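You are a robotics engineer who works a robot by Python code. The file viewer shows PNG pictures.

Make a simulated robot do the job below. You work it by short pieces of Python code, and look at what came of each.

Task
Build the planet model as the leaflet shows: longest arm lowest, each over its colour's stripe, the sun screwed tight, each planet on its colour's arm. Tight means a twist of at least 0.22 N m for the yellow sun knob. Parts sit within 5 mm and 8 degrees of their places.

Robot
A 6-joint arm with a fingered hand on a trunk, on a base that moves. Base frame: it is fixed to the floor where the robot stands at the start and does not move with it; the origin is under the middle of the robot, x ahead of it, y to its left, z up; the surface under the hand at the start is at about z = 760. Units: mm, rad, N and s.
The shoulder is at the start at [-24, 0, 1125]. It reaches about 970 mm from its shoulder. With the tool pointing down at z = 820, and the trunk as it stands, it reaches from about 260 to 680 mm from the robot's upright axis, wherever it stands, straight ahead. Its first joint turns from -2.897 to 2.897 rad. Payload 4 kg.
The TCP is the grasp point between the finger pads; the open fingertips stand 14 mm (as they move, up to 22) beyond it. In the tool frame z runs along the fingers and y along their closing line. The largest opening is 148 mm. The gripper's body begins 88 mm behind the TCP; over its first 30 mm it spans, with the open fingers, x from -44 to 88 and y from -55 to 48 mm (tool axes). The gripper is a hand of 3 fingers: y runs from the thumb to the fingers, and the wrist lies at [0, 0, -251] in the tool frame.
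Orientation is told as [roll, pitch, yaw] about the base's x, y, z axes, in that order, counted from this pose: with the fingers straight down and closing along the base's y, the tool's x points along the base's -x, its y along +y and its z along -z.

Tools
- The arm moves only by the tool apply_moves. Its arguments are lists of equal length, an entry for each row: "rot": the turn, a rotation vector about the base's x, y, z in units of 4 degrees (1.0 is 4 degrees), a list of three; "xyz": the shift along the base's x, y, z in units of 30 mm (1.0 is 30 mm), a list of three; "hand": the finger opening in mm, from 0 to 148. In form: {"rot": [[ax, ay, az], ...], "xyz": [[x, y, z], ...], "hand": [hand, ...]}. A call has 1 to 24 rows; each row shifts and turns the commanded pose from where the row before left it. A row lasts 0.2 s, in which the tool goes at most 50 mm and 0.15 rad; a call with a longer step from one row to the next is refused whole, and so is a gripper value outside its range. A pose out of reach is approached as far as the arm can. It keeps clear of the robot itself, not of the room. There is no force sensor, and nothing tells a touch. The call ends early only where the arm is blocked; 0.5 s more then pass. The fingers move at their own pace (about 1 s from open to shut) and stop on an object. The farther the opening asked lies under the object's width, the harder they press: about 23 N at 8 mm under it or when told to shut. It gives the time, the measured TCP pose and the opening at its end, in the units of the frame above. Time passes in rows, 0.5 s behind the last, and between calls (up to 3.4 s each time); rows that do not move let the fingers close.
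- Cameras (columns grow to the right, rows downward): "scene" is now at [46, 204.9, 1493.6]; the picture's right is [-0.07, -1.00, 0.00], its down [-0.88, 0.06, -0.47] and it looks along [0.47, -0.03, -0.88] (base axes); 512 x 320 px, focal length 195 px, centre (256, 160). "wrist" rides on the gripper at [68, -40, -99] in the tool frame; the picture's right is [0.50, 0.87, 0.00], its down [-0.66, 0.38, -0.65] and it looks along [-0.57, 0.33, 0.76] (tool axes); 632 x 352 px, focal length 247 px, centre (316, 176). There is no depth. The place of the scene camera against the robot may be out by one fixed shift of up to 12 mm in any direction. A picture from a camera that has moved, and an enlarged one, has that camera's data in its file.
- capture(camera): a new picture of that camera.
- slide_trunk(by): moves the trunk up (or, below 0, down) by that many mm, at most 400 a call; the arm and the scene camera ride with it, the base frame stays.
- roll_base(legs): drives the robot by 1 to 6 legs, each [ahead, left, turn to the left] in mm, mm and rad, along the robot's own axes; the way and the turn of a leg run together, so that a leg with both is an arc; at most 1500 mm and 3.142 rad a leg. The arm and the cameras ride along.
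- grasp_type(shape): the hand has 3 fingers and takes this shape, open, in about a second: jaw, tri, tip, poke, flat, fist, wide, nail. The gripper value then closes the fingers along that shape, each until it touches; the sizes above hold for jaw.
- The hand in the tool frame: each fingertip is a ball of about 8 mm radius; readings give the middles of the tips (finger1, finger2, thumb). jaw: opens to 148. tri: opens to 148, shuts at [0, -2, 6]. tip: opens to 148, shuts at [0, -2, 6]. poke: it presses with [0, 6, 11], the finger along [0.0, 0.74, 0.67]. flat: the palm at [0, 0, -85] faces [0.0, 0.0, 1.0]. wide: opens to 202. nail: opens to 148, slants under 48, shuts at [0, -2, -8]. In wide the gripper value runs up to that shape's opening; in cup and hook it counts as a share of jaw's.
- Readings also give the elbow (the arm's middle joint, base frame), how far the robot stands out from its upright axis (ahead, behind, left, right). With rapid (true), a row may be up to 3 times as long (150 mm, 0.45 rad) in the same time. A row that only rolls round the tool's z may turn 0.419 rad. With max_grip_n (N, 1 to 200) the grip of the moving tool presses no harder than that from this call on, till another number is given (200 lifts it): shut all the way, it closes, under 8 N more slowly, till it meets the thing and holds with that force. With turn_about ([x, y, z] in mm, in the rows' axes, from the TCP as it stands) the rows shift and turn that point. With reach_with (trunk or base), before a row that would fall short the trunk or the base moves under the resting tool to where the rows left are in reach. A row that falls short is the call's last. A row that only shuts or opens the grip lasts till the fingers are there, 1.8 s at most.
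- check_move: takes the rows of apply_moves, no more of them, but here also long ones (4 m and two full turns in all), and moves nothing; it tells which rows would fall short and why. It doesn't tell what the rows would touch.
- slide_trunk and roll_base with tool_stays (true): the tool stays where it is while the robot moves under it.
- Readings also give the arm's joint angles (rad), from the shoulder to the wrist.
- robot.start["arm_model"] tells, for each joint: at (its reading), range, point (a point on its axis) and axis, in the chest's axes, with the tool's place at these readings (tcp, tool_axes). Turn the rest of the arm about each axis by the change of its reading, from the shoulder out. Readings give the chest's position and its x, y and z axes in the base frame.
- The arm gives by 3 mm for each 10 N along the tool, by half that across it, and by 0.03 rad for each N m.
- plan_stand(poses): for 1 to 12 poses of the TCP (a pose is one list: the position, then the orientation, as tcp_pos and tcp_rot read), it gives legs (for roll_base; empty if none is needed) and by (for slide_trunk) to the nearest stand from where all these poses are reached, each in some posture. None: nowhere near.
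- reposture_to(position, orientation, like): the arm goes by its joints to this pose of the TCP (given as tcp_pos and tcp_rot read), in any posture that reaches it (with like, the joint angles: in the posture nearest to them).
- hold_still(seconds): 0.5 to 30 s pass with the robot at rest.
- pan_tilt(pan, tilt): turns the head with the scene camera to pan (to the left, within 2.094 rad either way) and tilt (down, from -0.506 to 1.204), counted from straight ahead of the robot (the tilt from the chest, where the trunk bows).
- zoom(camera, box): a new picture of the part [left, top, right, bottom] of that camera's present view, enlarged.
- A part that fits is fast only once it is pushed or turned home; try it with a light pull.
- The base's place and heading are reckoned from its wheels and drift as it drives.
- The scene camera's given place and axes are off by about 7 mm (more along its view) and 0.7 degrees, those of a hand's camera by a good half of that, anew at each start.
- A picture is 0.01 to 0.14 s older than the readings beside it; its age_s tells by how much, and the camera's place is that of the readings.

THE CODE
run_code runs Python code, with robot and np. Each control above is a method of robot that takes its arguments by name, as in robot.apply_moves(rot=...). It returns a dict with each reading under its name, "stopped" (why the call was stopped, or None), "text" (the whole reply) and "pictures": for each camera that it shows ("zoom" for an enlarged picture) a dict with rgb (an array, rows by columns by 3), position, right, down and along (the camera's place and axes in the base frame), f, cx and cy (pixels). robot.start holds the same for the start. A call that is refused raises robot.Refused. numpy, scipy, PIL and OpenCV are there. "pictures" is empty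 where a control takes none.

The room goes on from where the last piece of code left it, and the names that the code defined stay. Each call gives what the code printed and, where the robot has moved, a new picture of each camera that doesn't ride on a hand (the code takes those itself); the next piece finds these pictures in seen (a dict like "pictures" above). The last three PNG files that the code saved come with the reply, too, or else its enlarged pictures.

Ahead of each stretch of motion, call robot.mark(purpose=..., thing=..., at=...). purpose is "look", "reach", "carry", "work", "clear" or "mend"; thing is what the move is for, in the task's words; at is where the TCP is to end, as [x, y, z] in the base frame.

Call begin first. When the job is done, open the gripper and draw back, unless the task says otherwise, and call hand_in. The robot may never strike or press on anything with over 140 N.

Request:
begin()

```text
The code runs in /workdir/runs/start0.
time: 0.0
tcp_pos: [390.7, -133.1, 1063.5]
tcp_rot: [0.0, -0.001, -0.001]
grip_width: 147.8
shape: jaw
fingertips: [[70.8, 40.6, 6.7], [-70.4, 40.6, 5.7], [0.1, -81.9, 6.3]]
joint angles: [0.332, 0.122, 0.0, 1.927, 0.052, 0.969, -1.929]
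elbow: [101.3, -28.7, 1477.1]
trunk travel left (down, up): [-275.0, 42.0]
robot x, y, heading: [-0.6, 4.3, 0.002]
stands out: [472.0, 278.0, 339.0, 260.0]
chest position: [-54.8, -1.3, 1129.7]
chest axes: [[0.9912, 0.0, -0.1322], [0.0, 1.0, 0.0], [0.1322, 0.0, 0.9912]]
head pan, tilt: [-0.07, 1.08]
at 0 s; pictures: scene
```

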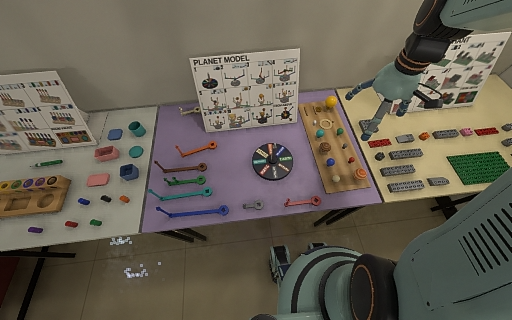

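```python
from PIL import Image
import json
print(robot.start.keys())
print(robot.start['arm_model'])
def save(p,name,scale=1):
    im=Image.fromarray(np.array(p['rgb']).astype(np.uint8))
    if scale!=1: im=im.resize((int(im.width*scale),int(im.height*scale)),Image.LANCZOS)
    im.save(name)
def zoom(cam,box,name,scale=1):
    r=robot.zoom(camera=cam,box=box)
    p=r['pictures']['zoom']
    save(p,name,scale)
    return p
z1=zoom('scene',[185,45,310,135],'z1.png',1)
print({k:(v if k!='rgb' else v.shape) for k,v in z1.items()})
z2=zoom('scene',[140,130,260,225],'z2.png')
z3=zoom('scene',[240,85,380,215],'z3.png')
```

```text
dict_keys(['stopped', 'text', 'time', 'tcp_pos', 'tcp_rot', 'grip_width', 'shape', 'fingertips', 'joint angles', 'elbow', 'trunk travel left (down, up)', 'robot x, y, heading', 'stands out', 'chest position', 'chest axes', 'head pan, tilt', 'pictures', 'arm_model'])
{'at': [0.33126, 0.12182, 0.0, 1.92649, 0.05236, 0.96831, -1.92911], 'range': [[-2.86234, 2.86234], [-1.46608, 2.05949], [0.0, 0.0], [0.03491, 2.56563], [-2.86234, 2.86234], [-2.00713, 2.00713], [-3.00197, 3.00197]], 'point': [[30.0, 0.0, -167.5], [30.0, 0.0, 0.0], [42.9, -4.4, 111.5], [108.7, -27.1, 367.0], [218.1, -64.7, 350.0], [415.5, -132.6, 242.0], [424.7, -132.6, 172.6]], 'axis': [[0.0, 0.0, -1.0], [0.3253, 0.9456, 0.0], [0.0, 0.0, 0.0], [0.3253, 0.9456, 0.0], [0.8399, -0.2889, -0.4595], [0.3475, 0.9365, 0.0464], [0.1325, 0.0, -0.9912]], 'slides': [False, False, False, False, False, False, False], 'tcp': [448.7, -132.6, -6.5], 'tool_axes': [[-0.9912, 0.0, -0.1325], [0.0, 1.0, 0.0], [0.1325, 0.0, -0.9912]]}
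{'position': array([  46. ,  204.9, 1493.6]), 'right': array([-0.069 , -0.9976,  0.    ]), 'down': array([-0.88  ,  0.0609, -0.471 ]), 'along': array([ 0.4699, -0.0325, -0.8821]), 'f': 692.7, 'cx': 286.2, 'cy': 408.9, 'age_s': 0.046, 'rgb': (320, 512, 3)}
at 0 s; pictures: z1.png, z2.png, z3.png
```

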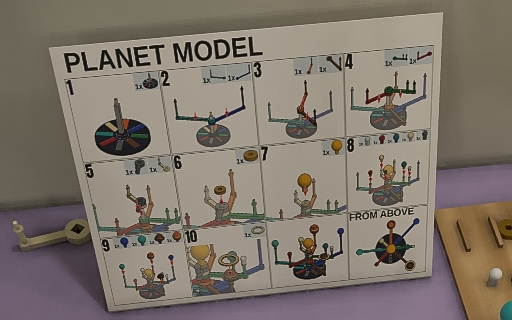

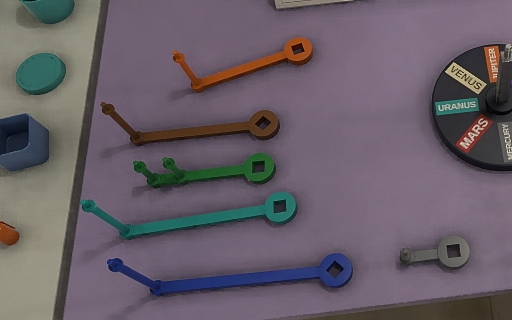

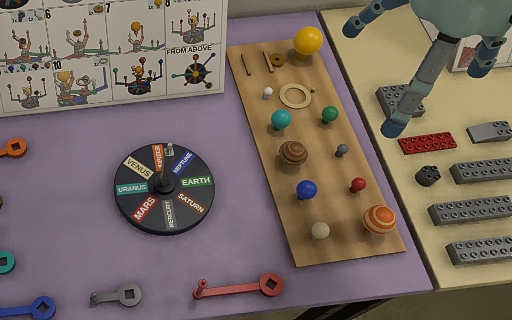

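```python
z=zoom('scene',[190,58,254,98],'z1.png',2.5)
z=zoom('scene',[240,54,304,94],'z2.png',2.5)
z=zoom('scene',[194,88,258,134],'z3.png',2.5)
```

```text
at 0 s; pictures: z1.png, z2.png, z3.png
```

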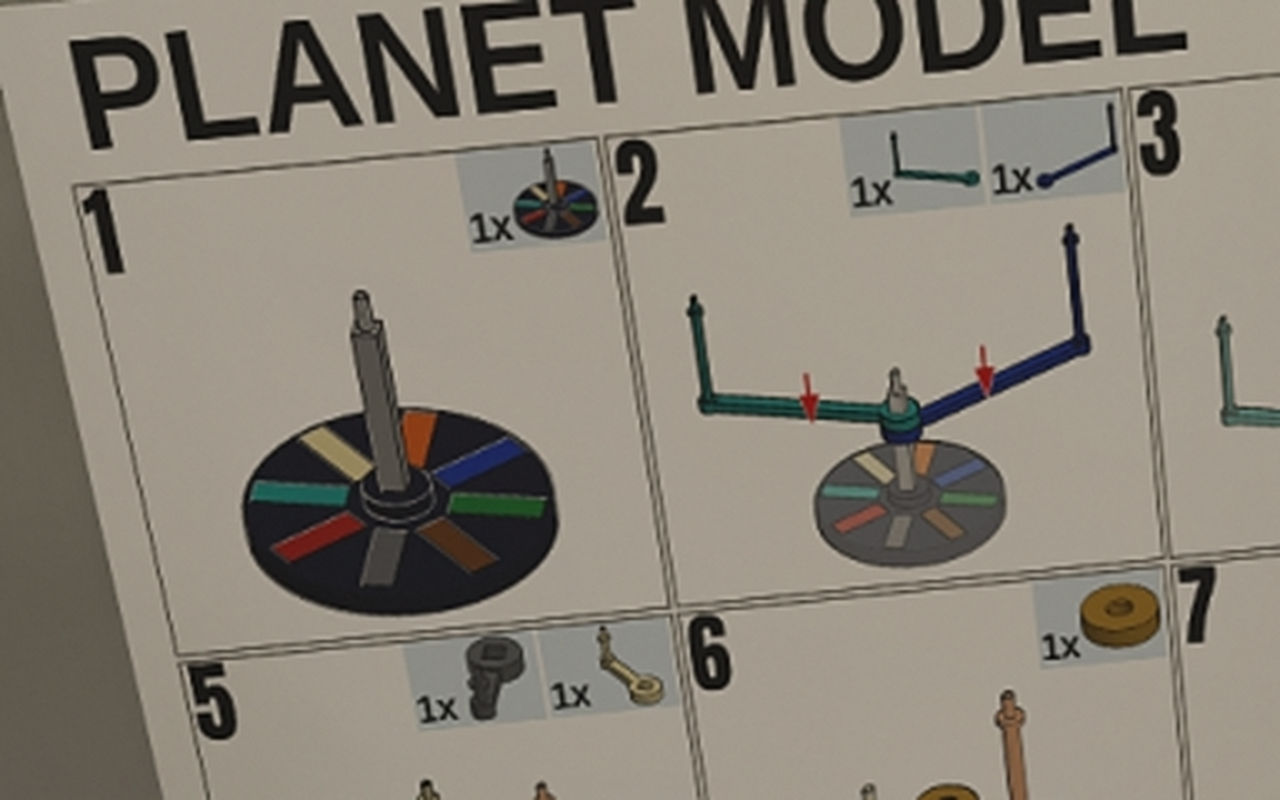

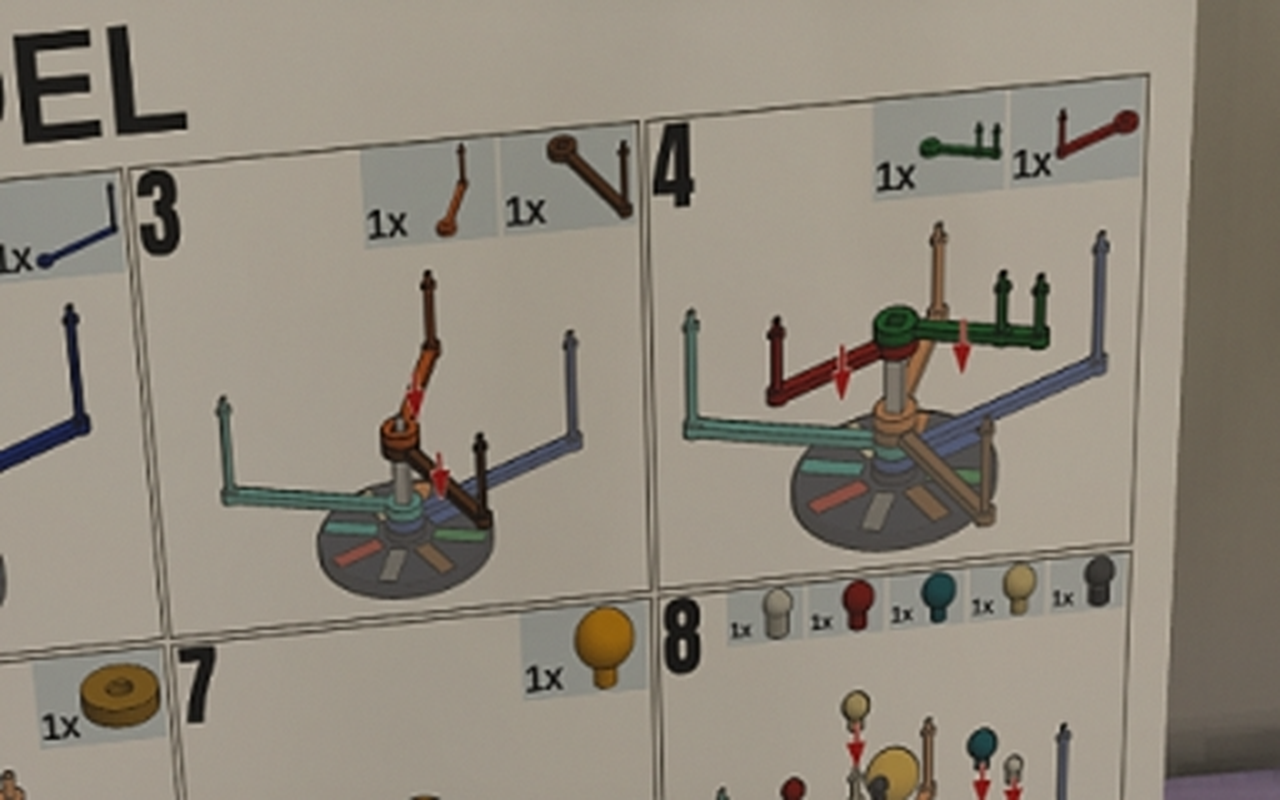

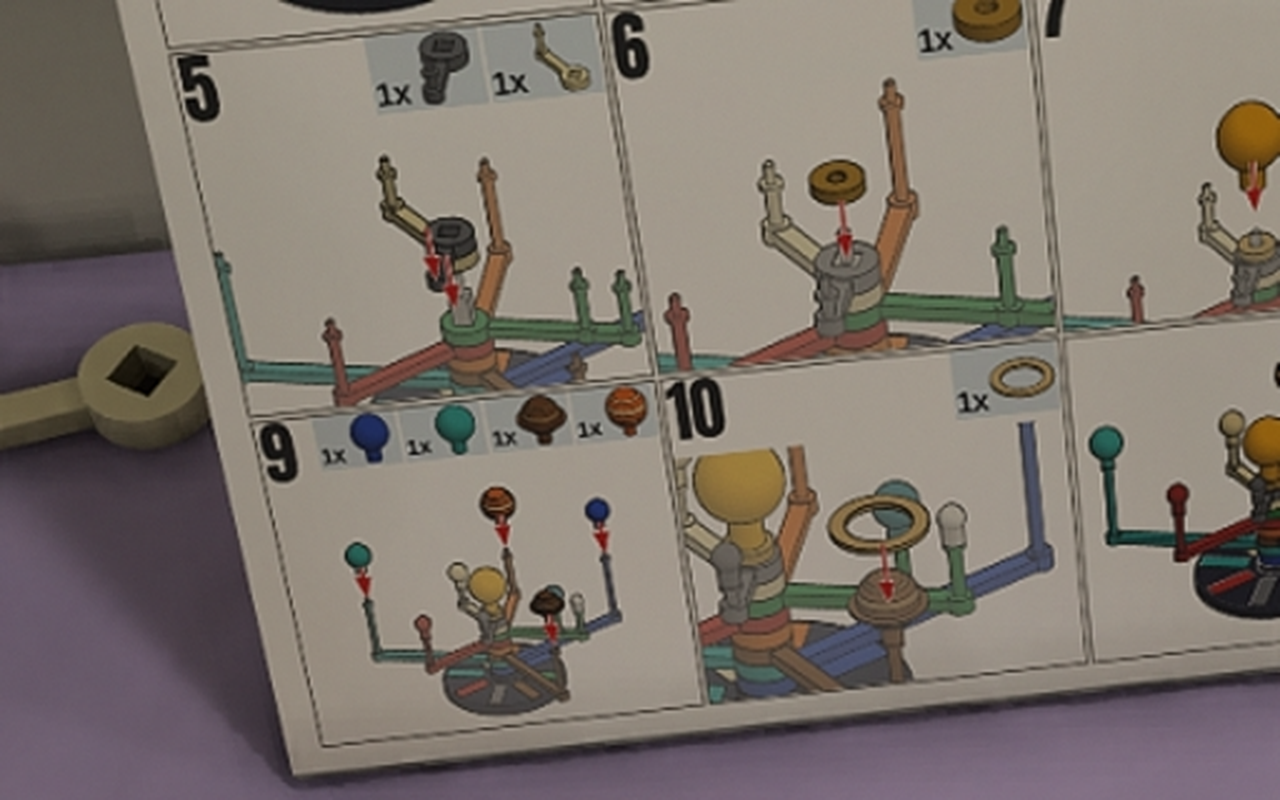

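```python
z=zoom('scene',[240,86,304,128],'z1.png',2.5)
z=zoom('scene',[285,92,365,142],'z2.png',2.5)
z=zoom('scene',[238,134,310,184],'z3.png',2.5)
```

```text
at 0 s; pictures: z1.png, z2.png, z3.png
```

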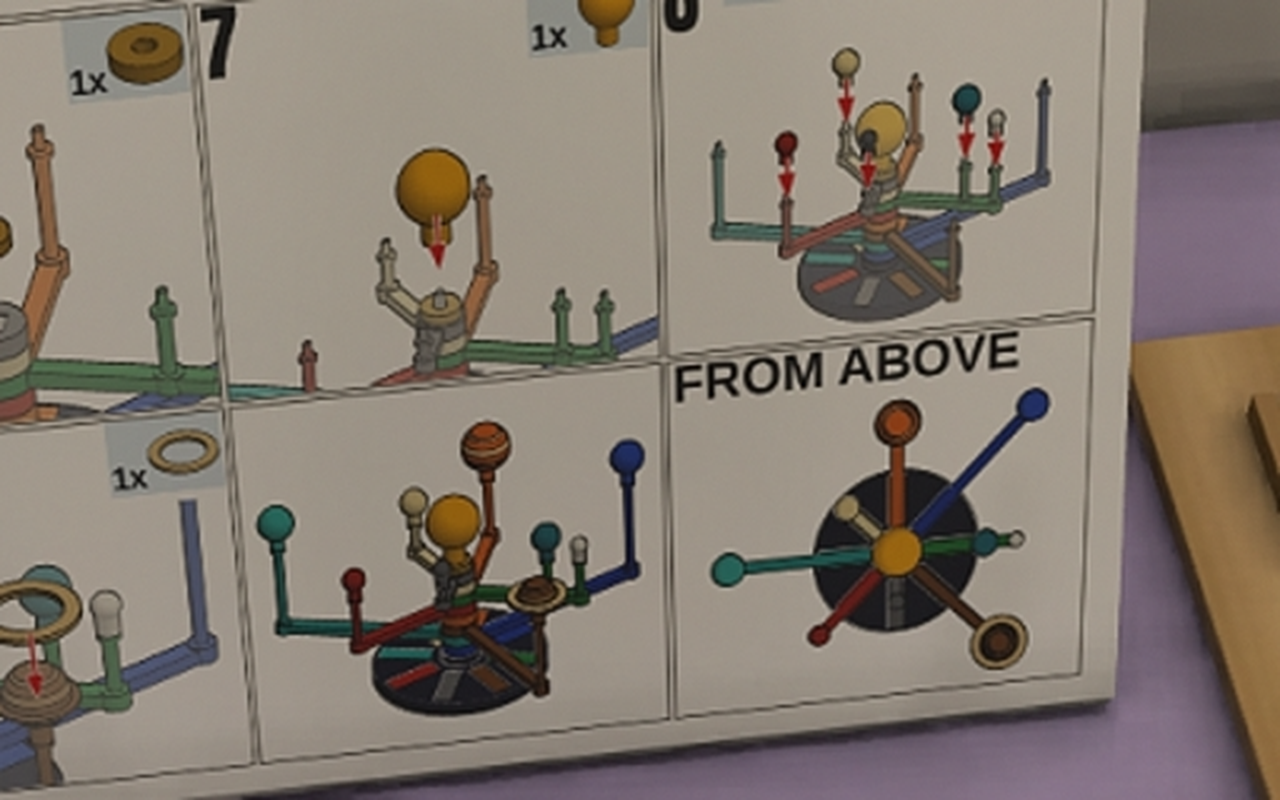

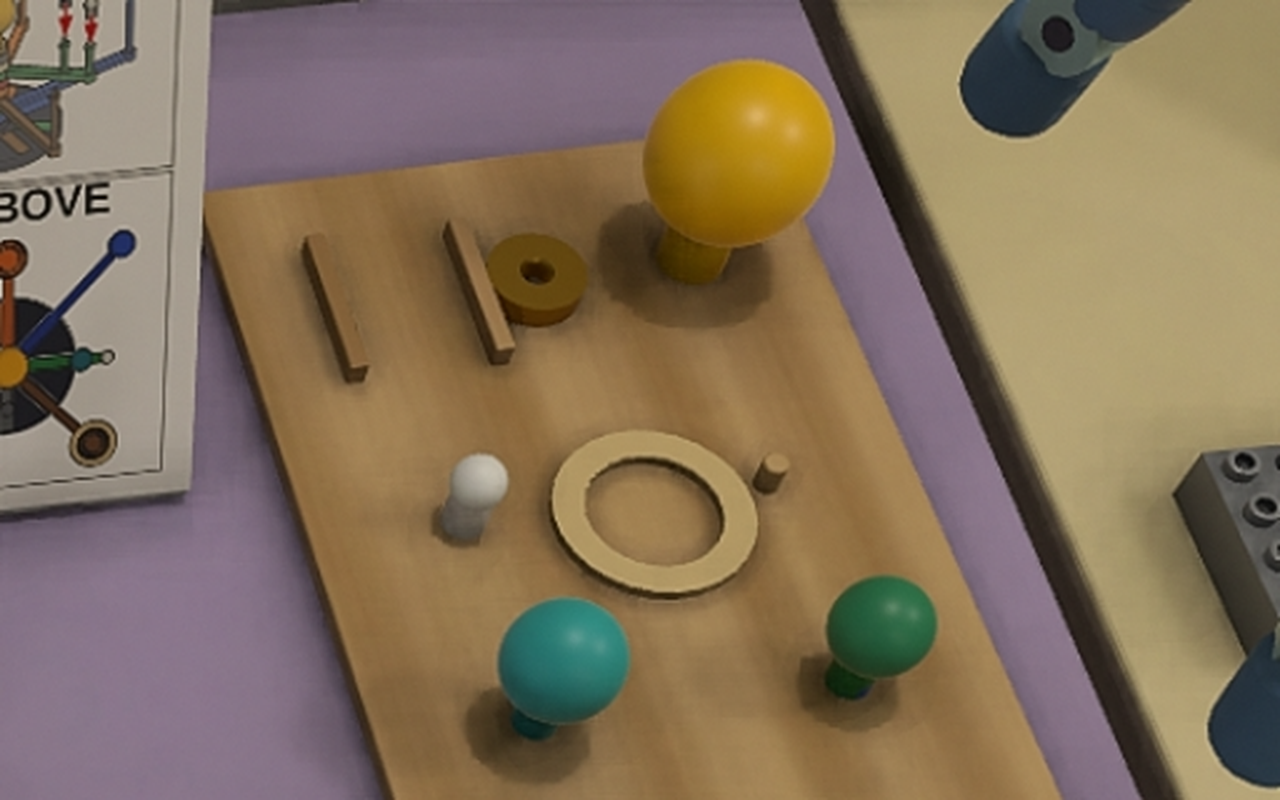

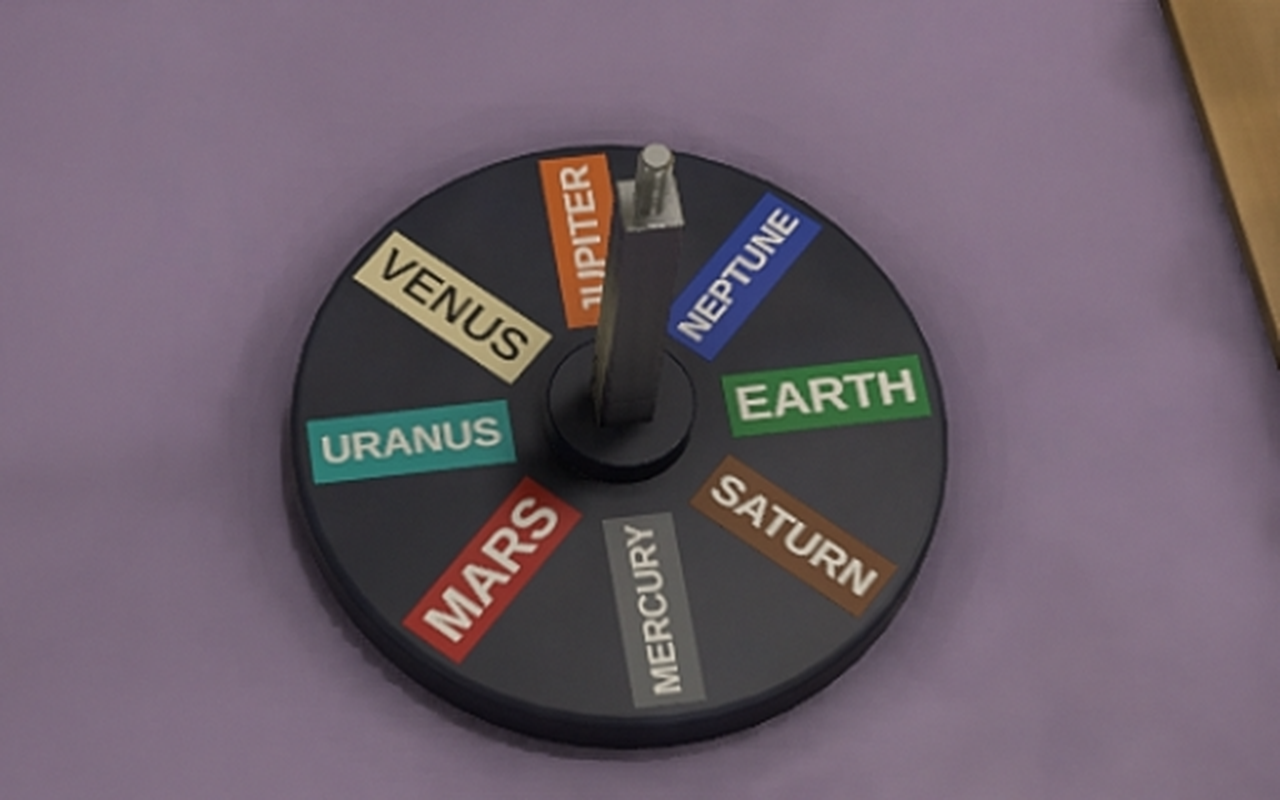

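```python
z=zoom('scene',[295,135,385,200],'z1.png',2.5)
z=zoom('scene',[165,92,225,130],'z2.png',2.5)
r=robot.capture(camera='wrist'); w0=r['pictures']['wrist']; save(w0,'z3.png',2)
print({k:(v if k!='rgb' else v.shape) for k,v in w0.items()})
print(r['text'])
```

```text
{'position': array([ 321.6, -173.2, 1163.1]), 'right': array([-4.986e-01,  8.668e-01,  4.000e-04]), 'down': array([0.6562, 0.3772, 0.6536]), 'along': array([ 0.5664,  0.3261, -0.7568]), 'f': 246.9, 'cx': 316.0, 'cy': 176.0, 'age_s': 0.043, 'rgb': (352, 632, 3)}
taken
at 0 s; pictures: z1.png, z2.png, z3.png
```

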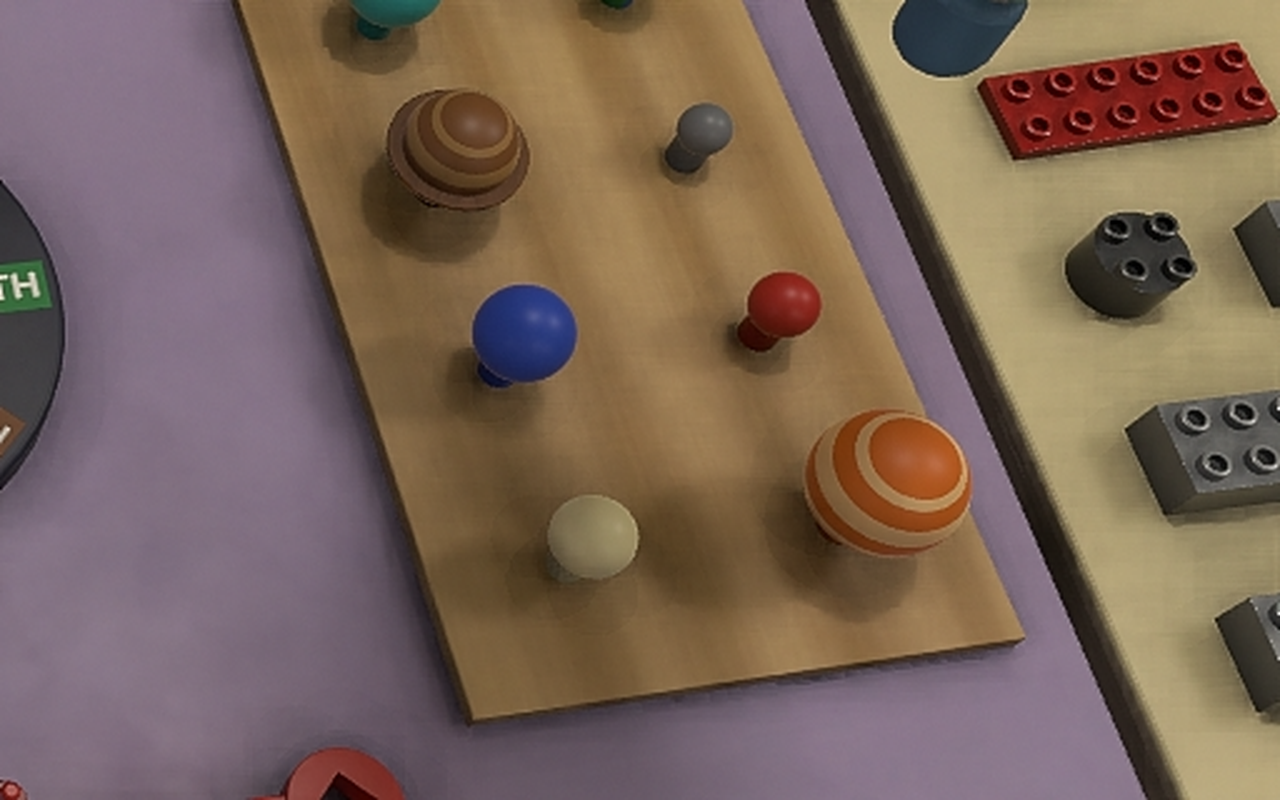

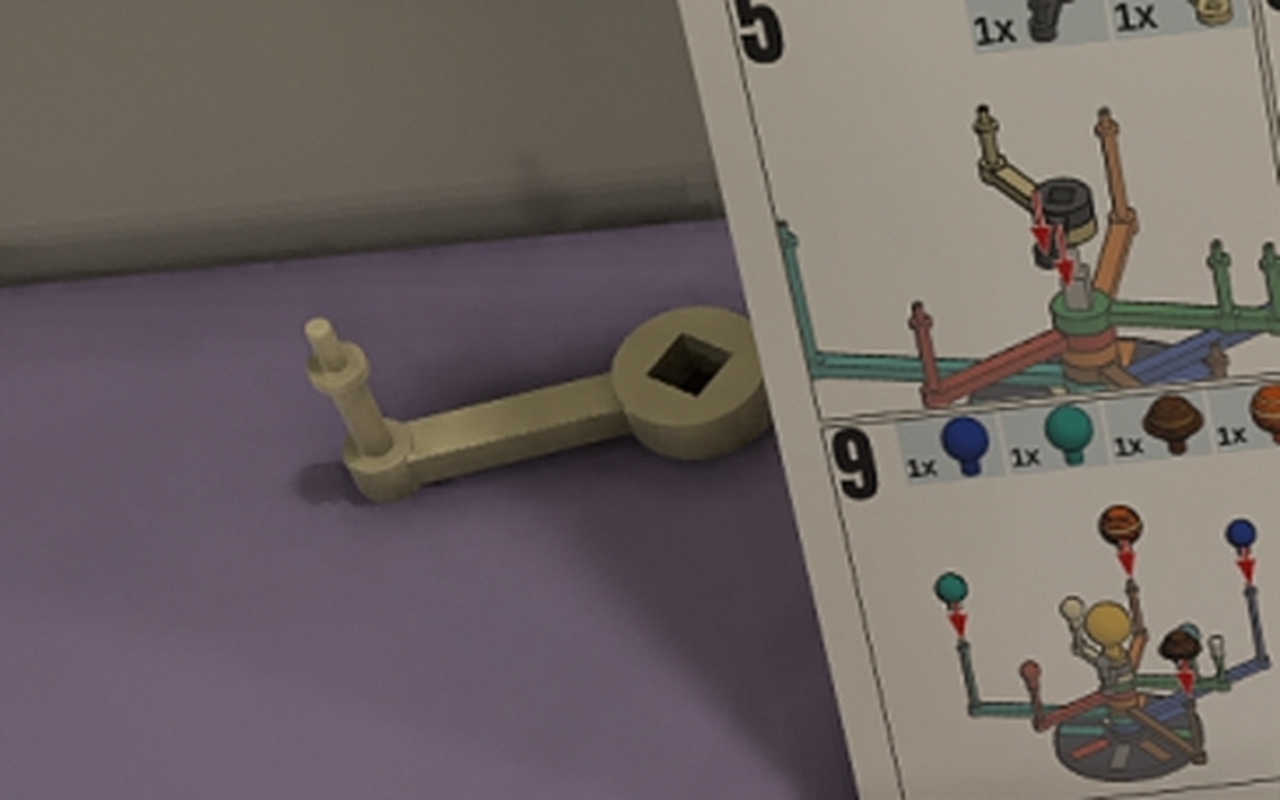

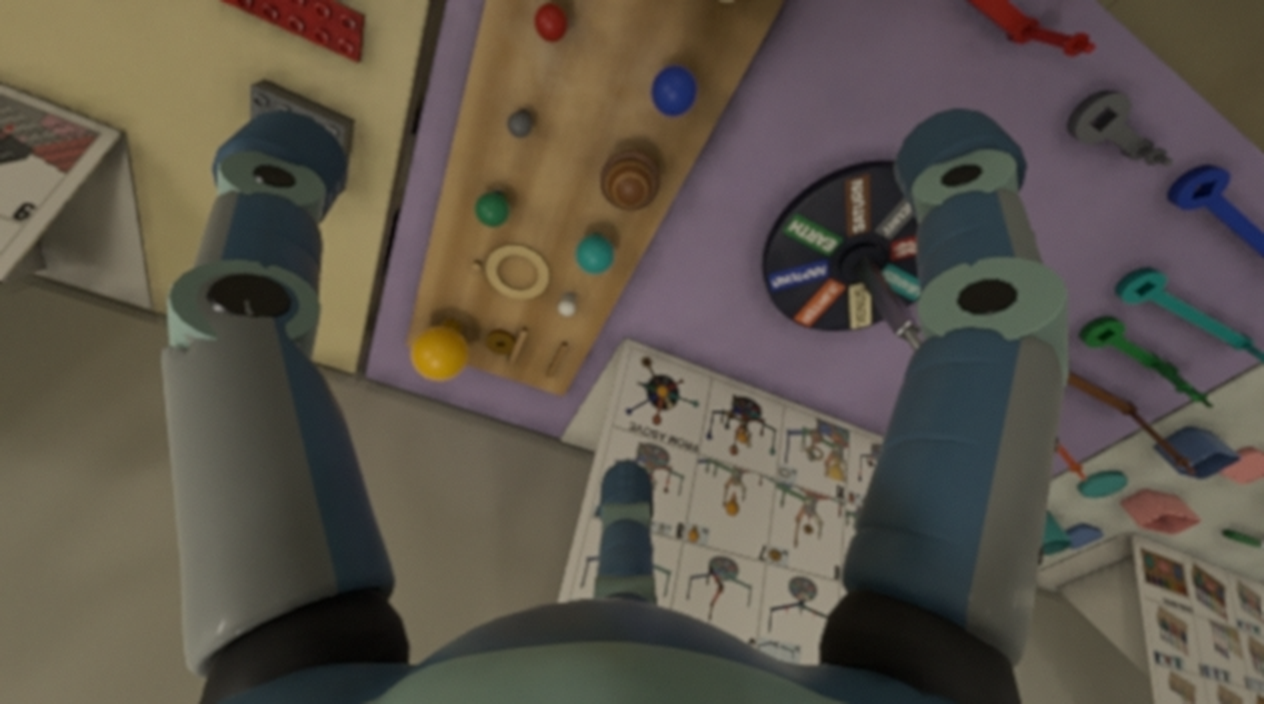

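```python
import cv2
from scipy.spatial.transform import Rotation as Rot
from scipy.optimize import least_squares
np.set_printoptions(precision=2,suppress=True,linewidth=160)
def ray(p,u,v):
    d=np.array(p['along'])+np.array(p['right'])*(u-p['cx'])/p['f']+np.array(p['down'])*(v-p['cy'])/p['f']
    return np.array(p['position'],float),d/np.linalg.norm(d)
def onz(p,u,v,z):
    o,d=ray(p,u,v); return o+d*(z-o[2])/d[2]
def proj(p,X):
    X=np.asarray(X,float)-np.array(p['position'])
    z=X@np.array(p['along'])
    return np.stack([p['cx']+p['f']*(X@np.array(p['right']))/z,p['cy']+p['f']*(X@np.array(p['down']))/z],-1)
def tri(rays):
    A=np.zeros((3,3));b=np.zeros(3)
    for o,d in rays:
        M=np.eye(3)-np.outer(d,d);A+=M;b+=M@o
    X=np.linalg.solve(A,b)
    return X,[np.linalg.norm(np.cross(X-o,d)) for o,d in rays]
def tiles(cam,box,step=(80,50)):
    out=[]
    for y in range(box[1],box[3],step[1]-4):
        for x in range(box[0],box[2],step[0]-4):
            out.append(robot.zoom(camera=cam,box=[x,y,x+step[0],y+step[1]])['pictures']['zoom'])
    return out
def ortho(pics,xr,yr,z,s):
    # picture: up=+x, left=+y
    xs=np.arange(xr[1],xr[0],-1/s); ys=np.arange(yr[1],yr[0],-1/s)
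    X,Y=np.meshgrid(xs,ys,indexing='ij'); P=np.stack([X,Y,np.full_like(X,z)],-1)
    out=np.zeros(X.shape+(3,),np.uint8)
    for p in pics:
        uv=proj(p,P).astype(np.float32)-0.5
        h,w=p['rgb'].shape[:2]
        m=(uv[...,0]>=0)&(uv[...,0]<w-1)&(uv[...,1]>=0)&(uv[...,1]<h-1)
        im=cv2.remap(np.array(p['rgb']).astype(np.uint8),uv[...,0],uv[...,1],cv2.INTER_CUBIC)
        out[m]=im[m]
    return out
def grid(im,xr,yr,s,g=50):
    im=im.copy()
    for x in range(int(np.ceil(xr[0]/g))*g,int(xr[1]),g):
        r=int((xr[1]-x)*s); im[r,::4]=(255,255,255); cv2.putText(im,str(x),(2,r-2),0,0.45,(255,255,0),1)
    for y in range(int(np.ceil(yr[0]/g))*g,int(yr[1]),g):
        c=min(int((yr[1]-y)*s),im.shape[1]-1); im[::4,c]=(255,255,255); cv2.putText(im,str(y),(c+2,12),0,0.45,(255,255,0),1)
    return im
S0=tiles('scene',[130,40,400,230])
print(len(S0))
xr=(220,780);yr=(-280,660)
im=ortho(S0,xr,yr,760,1.6)
Image.fromarray(grid(im,xr,yr,1.6)).save('o.png')
```

```text
20
at 0 s; pictures: o.png
```

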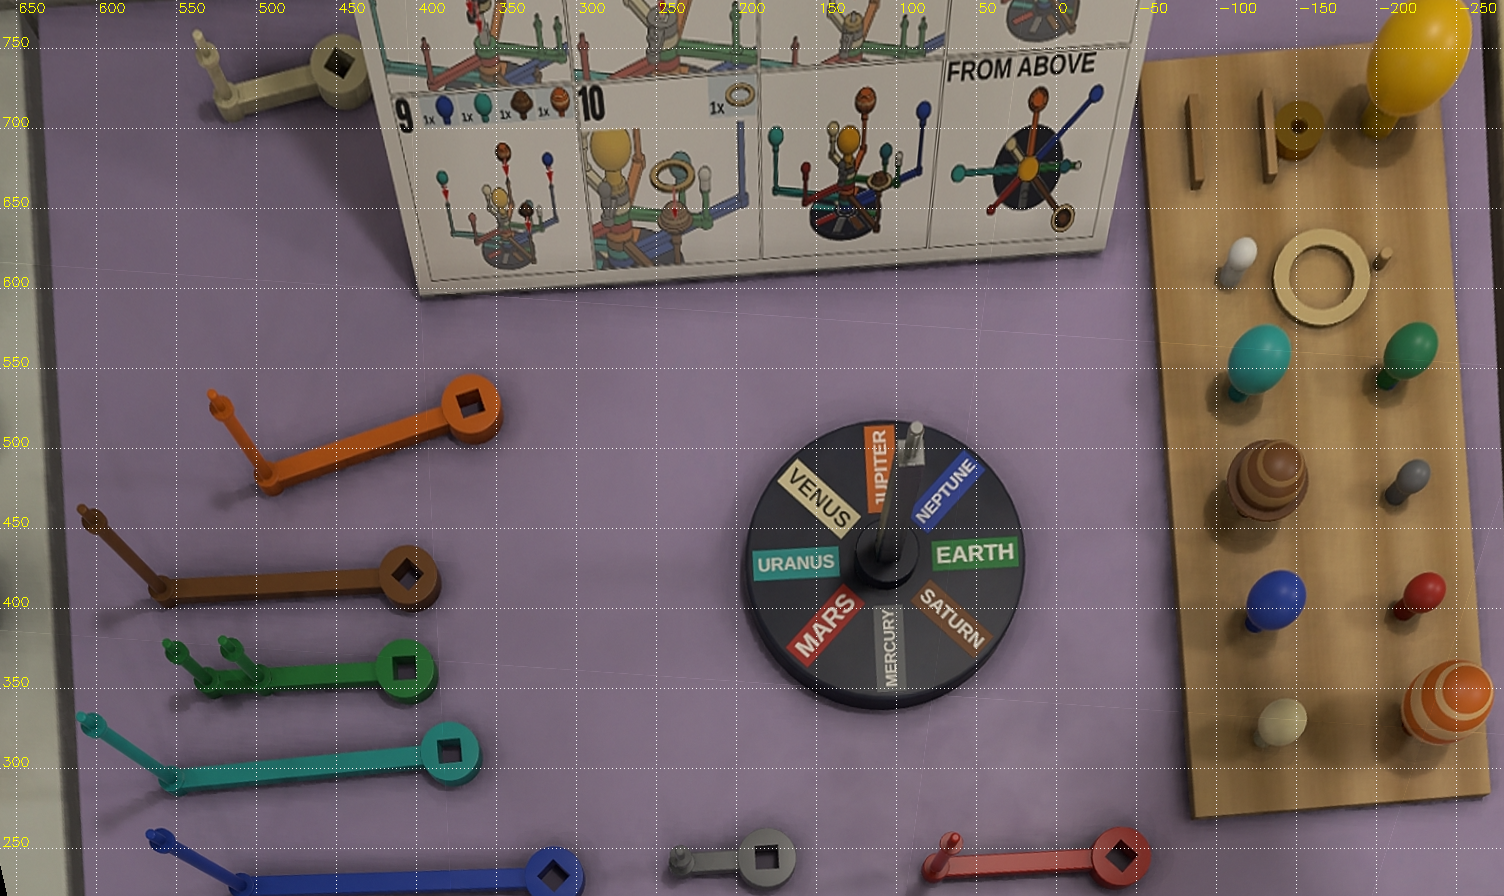

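```python
import time
t=time.time()
z=zoom('scene',[335,50,455,145],'z1.png',2)
print(time.time()-t, z['f'],z['cx'],z['cy'],z['rgb'].shape)
zw=zoom('wrist',[370,70,490,190],'z2.png',2)
print(zw['f'],zw['cx'],zw['cy'],zw['rgb'].shape)
zw2=zoom('wrist',[190,120,320,210],'z3.png',2)
print(zw2['f'],zw2['cx'],zw2['cy'],zw2['rgb'].shape)
sc=robot.start['pictures']['scene']
for uv in [(280,247),(320,243)]: print(onz(sc,*uv,50))
for uv in [(140,232),(383,202)]: print(onz(sc,*uv,760))
```

```text
1.1762926578521729 656.2 -212.2 370.5 (320, 512, 3)
724.2 -18.4 310.9 (352, 632, 3)
965.6 554.6 219.0 (352, 632, 3)
[136.36  35.48  50.  ]
[ 142.37 -240.81   50.  ]
[175.   610.57 760.  ]
[ 221.4 -294.6  760. ]
at 0 s; pictures: z1.png, z2.png, z3.png
```

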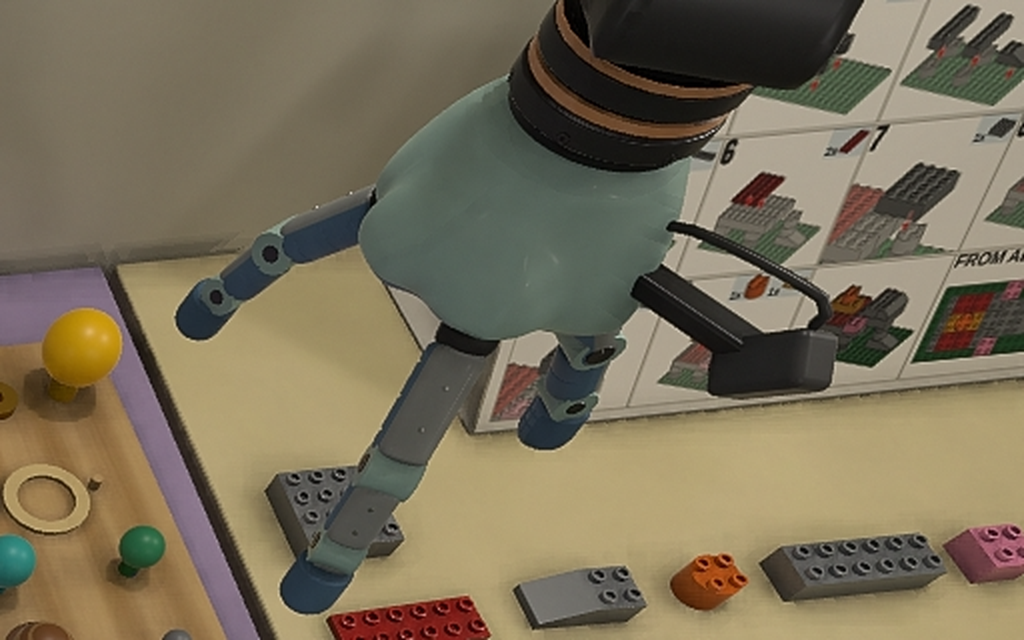

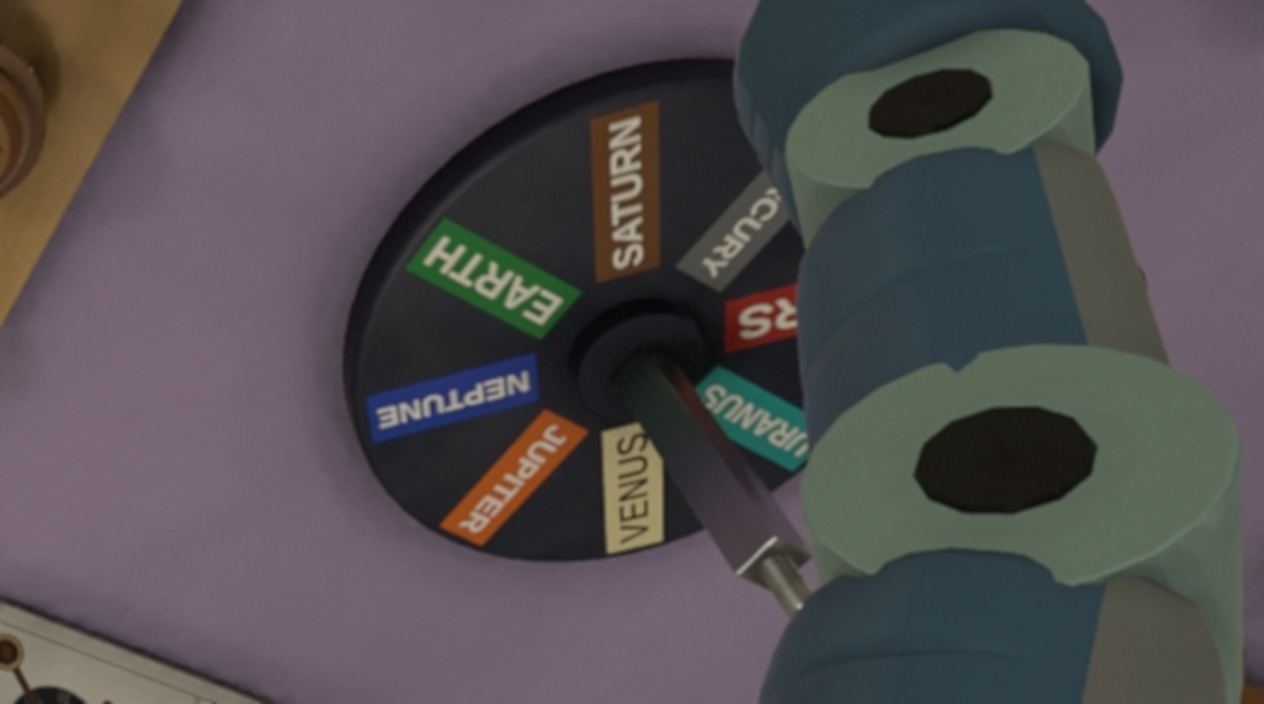

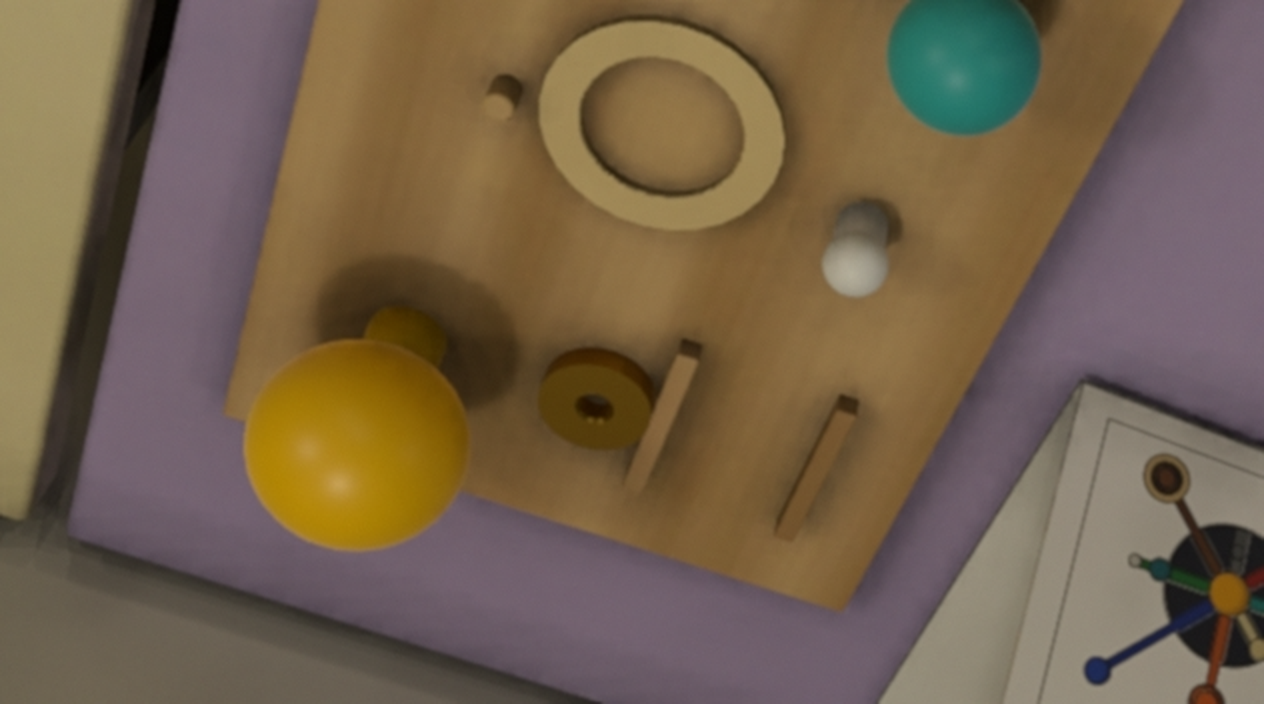

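```python
R0=np.diag([-1.,1,-1])
def Rtool(rpy): return Rot.from_euler('xyz',rpy).as_matrix()@R0
st=robot.start
def tips_base(st):
    R=Rtool(st['tcp_rot']); return np.array(st['tcp_pos'])+np.array(st['fingertips'])@R.T
def draw(p,pts,rad=None,scale=2,col=(255,0,0),im=None):
    if im is None: im=cv2.resize(np.array(p['rgb']).astype(np.uint8),None,fx=scale,fy=scale,interpolation=cv2.INTER_CUBIC)
    for X in pts:
        uv=proj(p,X)*scale
        if np.all(np.abs(uv)<1e4):
            cv2.circle(im,(int(uv[0]),int(uv[1])),2,col,-1)
            if rad:
                d=np.array(X)-p['position']; d/=np.linalg.norm(d); a=np.cross(d,[0.3,0.5,0.8]);a/=np.linalg.norm(a);b=np.cross(d,a)
                th=np.linspace(0,2*np.pi,60); C=proj(p,X+rad*(np.outer(np.cos(th),a)+np.outer(np.sin(th),b)))*scale
                cv2.polylines(im,[C.astype(np.int32)],True,col,1)
    return im
T=tips_base(st)
Image.fromarray(draw(z,T,8)).save('z1.png')
zw=zoom('wrist',[250,215,380,305],'z2.png',2)
Image.fromarray(draw(zw,T,8)).save('z2.png')
Image.fromarray(draw(w0,T,8)).save('z3.png')
R=Rtool(st['tcp_rot'])
print('cam in tool',R.T@(w0['position']-st['tcp_pos']),R.T@w0['right'],R.T@w0['down'],R.T@w0['along'])
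print(st['tcp_pos'],st['tcp_rot'])
```

```text
cam in tool [ 68.96 -40.17 -99.67] [ 0.5   0.87 -0.  ] [-0.66  0.38 -0.65] [-0.57  0.33  0.76]
[390.7, -133.1, 1063.5] [0.0, -0.001, -0.001]
at 0 s; pictures: z1.png, z2.png, z3.png
```

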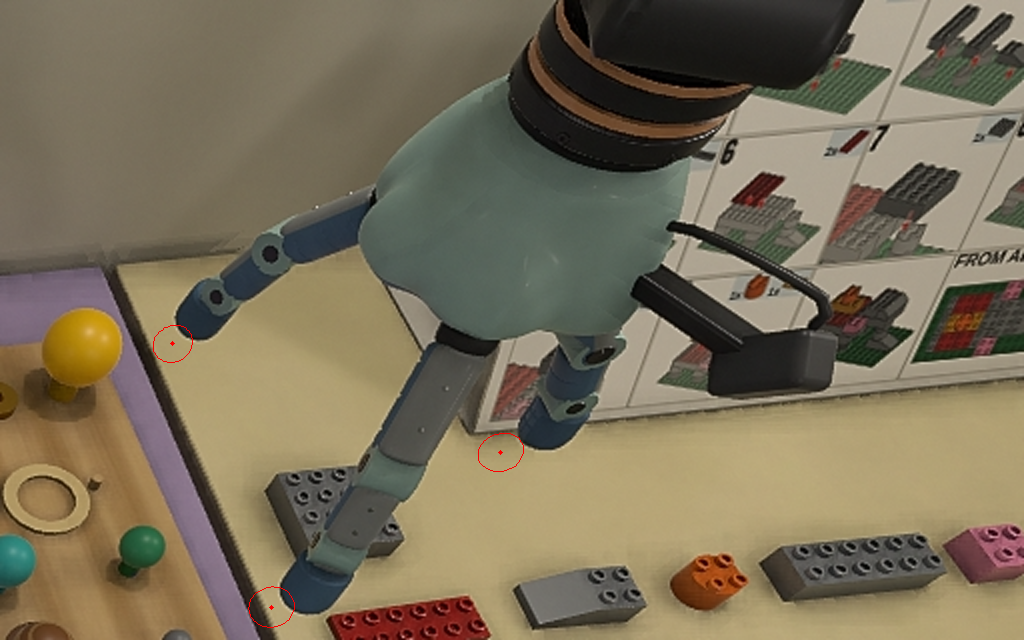

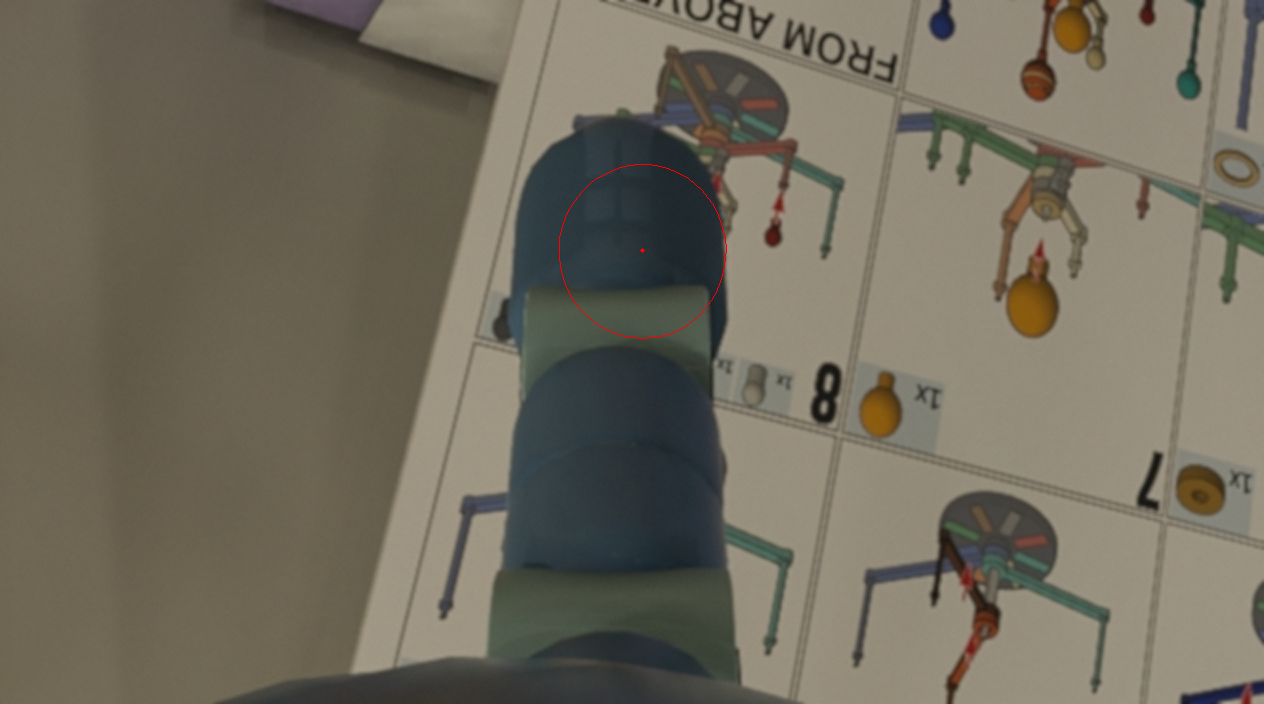

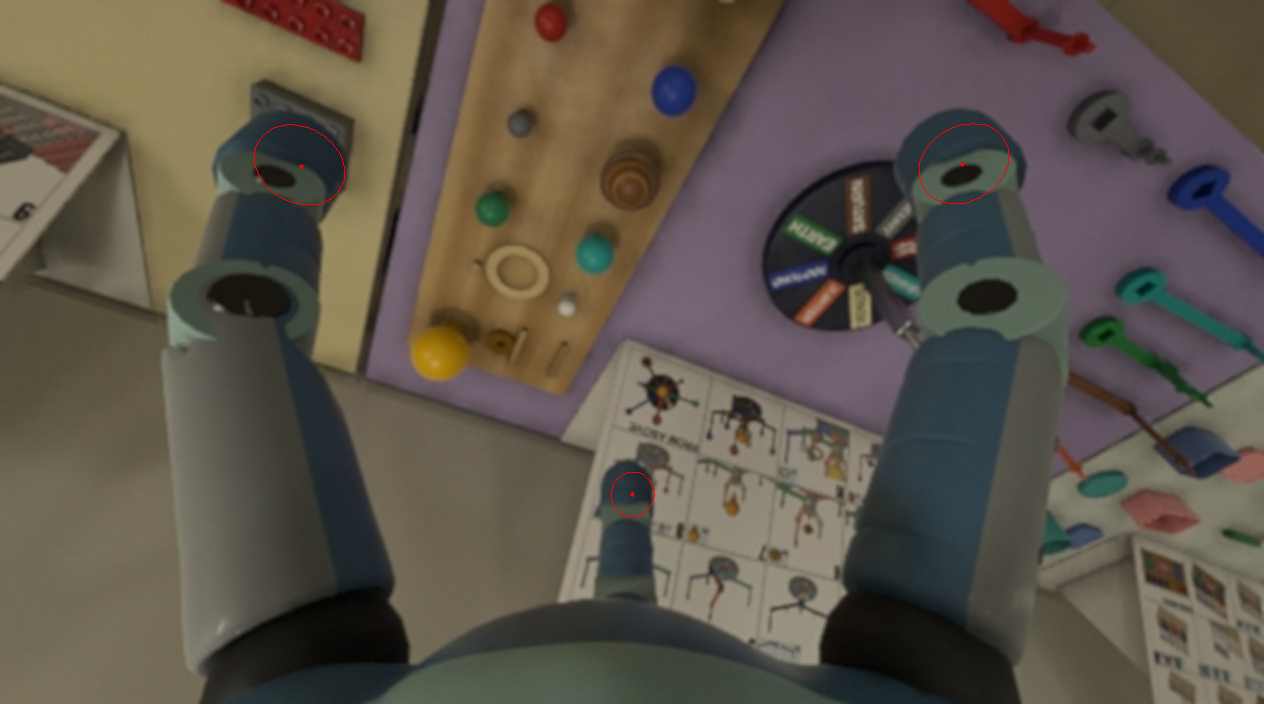

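```python
AM=robot.start['arm_model']
JI=[0,1,3,4,5,6]
def fk_chest(q):
    R=np.eye(3);t=np.zeros(3)
    for i in JI:
        a=np.array(AM['axis'][i]);a=a/np.linalg.norm(a);p=np.array(AM['point'][i])
        Ri=Rot.from_rotvec(a*(q[i]-AM['at'][i])).as_matrix()
        t=t+R@(p-Ri@p); R=R@Ri
    return R@np.array(AM['tcp'])+t, R@np.array(AM['tool_axes']).T
def fk(q,st):
    C=np.array(st['chest axes']).T; p,R=fk_chest(q)
    return np.array(st['chest position'])+C@p, C@R
print(fk(st['joint angles'],st))
lo=np.array([AM['range'][i][0] for i in JI]);hi=np.array([AM['range'][i][1] for i in JI])
def ik(P,R,st,q0=None,free6=True):
    q0=np.array(st['joint angles'] if q0 is None else q0,float)
    l=lo.copy();h=hi.copy()
    if free6: l[-1]=-20;h[-1]=20
    def f(x):
        q=np.zeros(7);q[JI]=x;p,Rr=fk(q,st)
        return np.r_[p-P,200*Rot.from_matrix(Rr@R.T).as_rotvec()]
    s=least_squares(f,np.clip(q0[JI],l+1e-4,h-1e-4),bounds=(l,h))
    q=np.zeros(7);q[JI]=s.x
    return q,np.linalg.norm(s.fun)
for n,P in dict(blue=(230,300,778),teal=(305,364,778),brown=(415,390,778),orange=(518,350,778),red=(242,-55,778),green=(357,392,778),cream=(728,432,778),grey=(240,166,778),post=(425,92,800),posth=(425,92,950),washer=(690,-163,780),sun=(697,-212,825)).items():
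    q,e=ik(np.array(P,float),Rtool([0,0,0]),st); print(n,q,round(e,1))
q,e=ik(np.array([425,92,900.]),Rtool([0,0,0.5]),st);print(q,e)
for P in [(242,-55,778),(728,432,778),(690,-163,780),(230,300,778)]:
    d=(np.array(P)-st['tcp_pos'])/30
    r=robot.check_move(rot=[[0,0,0]],xyz=[list(d)],hand=[100]); print(r['text'])
r=robot.plan_stand(poses=[[728,432,778,0,0,0],[425,92,930,0,0,0]]);print(r['text'])
```

```text
(array([ 388.59, -134.16, 1063.72]), array([[-1.,  0., -0.],
       [ 0.,  1.,  0.],
       [ 0.,  0., -1.]]))
blue [-0.85  0.71  0.    2.16 -0.5   0.21 -0.24] 0.0
teal [-0.82  0.81  0.    1.82 -0.23  0.43 -0.54] 0.0
brown [-0.72  0.96  0.    1.42 -0.14  0.67 -0.75] 0.0
orange [-0.57  1.08  0.    1.1  -0.09  0.85 -0.94] 0.0
red [ 0.19  0.61  0.    2.53 -0.19 -0.14 -1.58] 0.0
green [-0.79  0.89  0.    1.6  -0.18  0.57 -0.64] 0.0
cream [-0.52  1.5   0.    0.21 -0.07  0.96 -1.04] 96.8
grey [-0.55  0.63  0.    2.42 -1.85  0.07  0.83] 0.0
post [-0.2   0.68  0.    1.96 -0.07  0.38 -1.3 ] 0.0
posth [-0.21  0.35  0.    1.96 -0.04  0.7  -1.33] 0.0
washer [ 0.22  1.47  0.    0.21  0.03  1.29 -1.8 ] 9.6
sun [ 0.28  1.41  0.    0.21  0.04  1.32 -1.86] 18.7
[-0.21  0.45  0.    1.98 -0.05  0.59 -1.82] 4.86690940968668e-13
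would fall short: row 1 (row 1: joint 6 at its end (1 is at the shoulder); short by 36.0 mm and 0.0 rad; another posture of the arm reaches the last pose; with reach_with the robot looks for a place from which the rows are in reach)
fingertips at the last pose, as now bent (base frame): [[170.0, -13.0, 772.0], [312.0, -13.0, 772.0], [241.0, -136.0, 772.0]]
would fall short: row 1 (row 1: the arm is stretched; short by 184.0 mm and 0.0 rad; no clear posture reaches the last pose from here; it does with the base 300.0 mm ahead and 0.0 to the left; with reach_with the robot looks for a place from which the rows are in reach)
fingertips at the last pose, as now bent (base frame): [[656.0, 474.0, 772.0], [798.0, 474.0, 772.0], [727.0, 351.0, 772.0]]
would fall short: row 1 (row 1: the arm is stretched; short by 17.0 mm and 0.0 rad; no clear posture reaches the last pose from here; it does with the base 100.0 mm ahead and 0.0 to the left; it does with the tool turned by [0.0, -0.524, 0.0] rad about the base axes; with reach_with the robot looks for a place from which the rows are in reach)
fingertips at the last pose, as now bent (base frame): [[618.0, -121.0, 774.0], [760.0, -121.0, 774.0], [689.0, -244.0, 774.0]]
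every row is in reach
fingertips at the last pose, as now bent (base frame): [[158.0, 342.0, 772.0], [300.0, 342.0, 772.0], [229.0, 219.0, 772.0]]
legs: [[150.0, 225.0, 0.0]]
by: -200.0
at 0 s; pictures: scene
```

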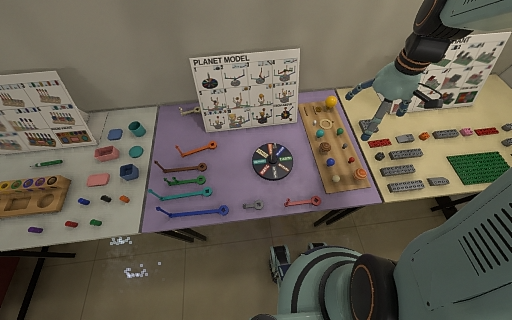

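```python
z=zoom('scene',[150,190,410,320],'z1.png',2.5)
xr2=(-300,700);yr2=(-700,1100)
im=ortho([sc,z],xr2,yr2,20,0.7)
Image.fromarray(grid(im,xr2,yr2,0.7,100)).save('o.png')
for ps in ([[728,432,778,0,0,0]],[[728,432,778,0,0,0],[425,92,930,0,0,0],[240,166,778,0,0,0],[242,-55,778,0,0,0],[357,392,778,0,0,0]],[[690,-163,780,0,0,0],[697,-212,825,0,0,0],[320,-150,800,0,0,0],[321,-20,900,0,0,0]]):
    print(robot.plan_stand(poses=ps)['text'])
```

```text
Traceback (most recent call last):
  File "code9", line 4, in <module>
    Image.fromarray(grid(im,xr2,yr2,0.7,100)).save('o.png')
                    ~~~~^^^^^^^^^^^^^^^^^^^^
  File "code5", line 41, in grid
    r=int((xr[1]-x)*s); im[r,::4]=(255,255,255); cv2.putText(im,str(x),(2,r-2),0,0.45,(255,255,0),1)
                        ~~^^^^^^^
IndexError: index 700 is out of bounds for axis 0 with size 700
at 0 s; pictures: z1.png
```

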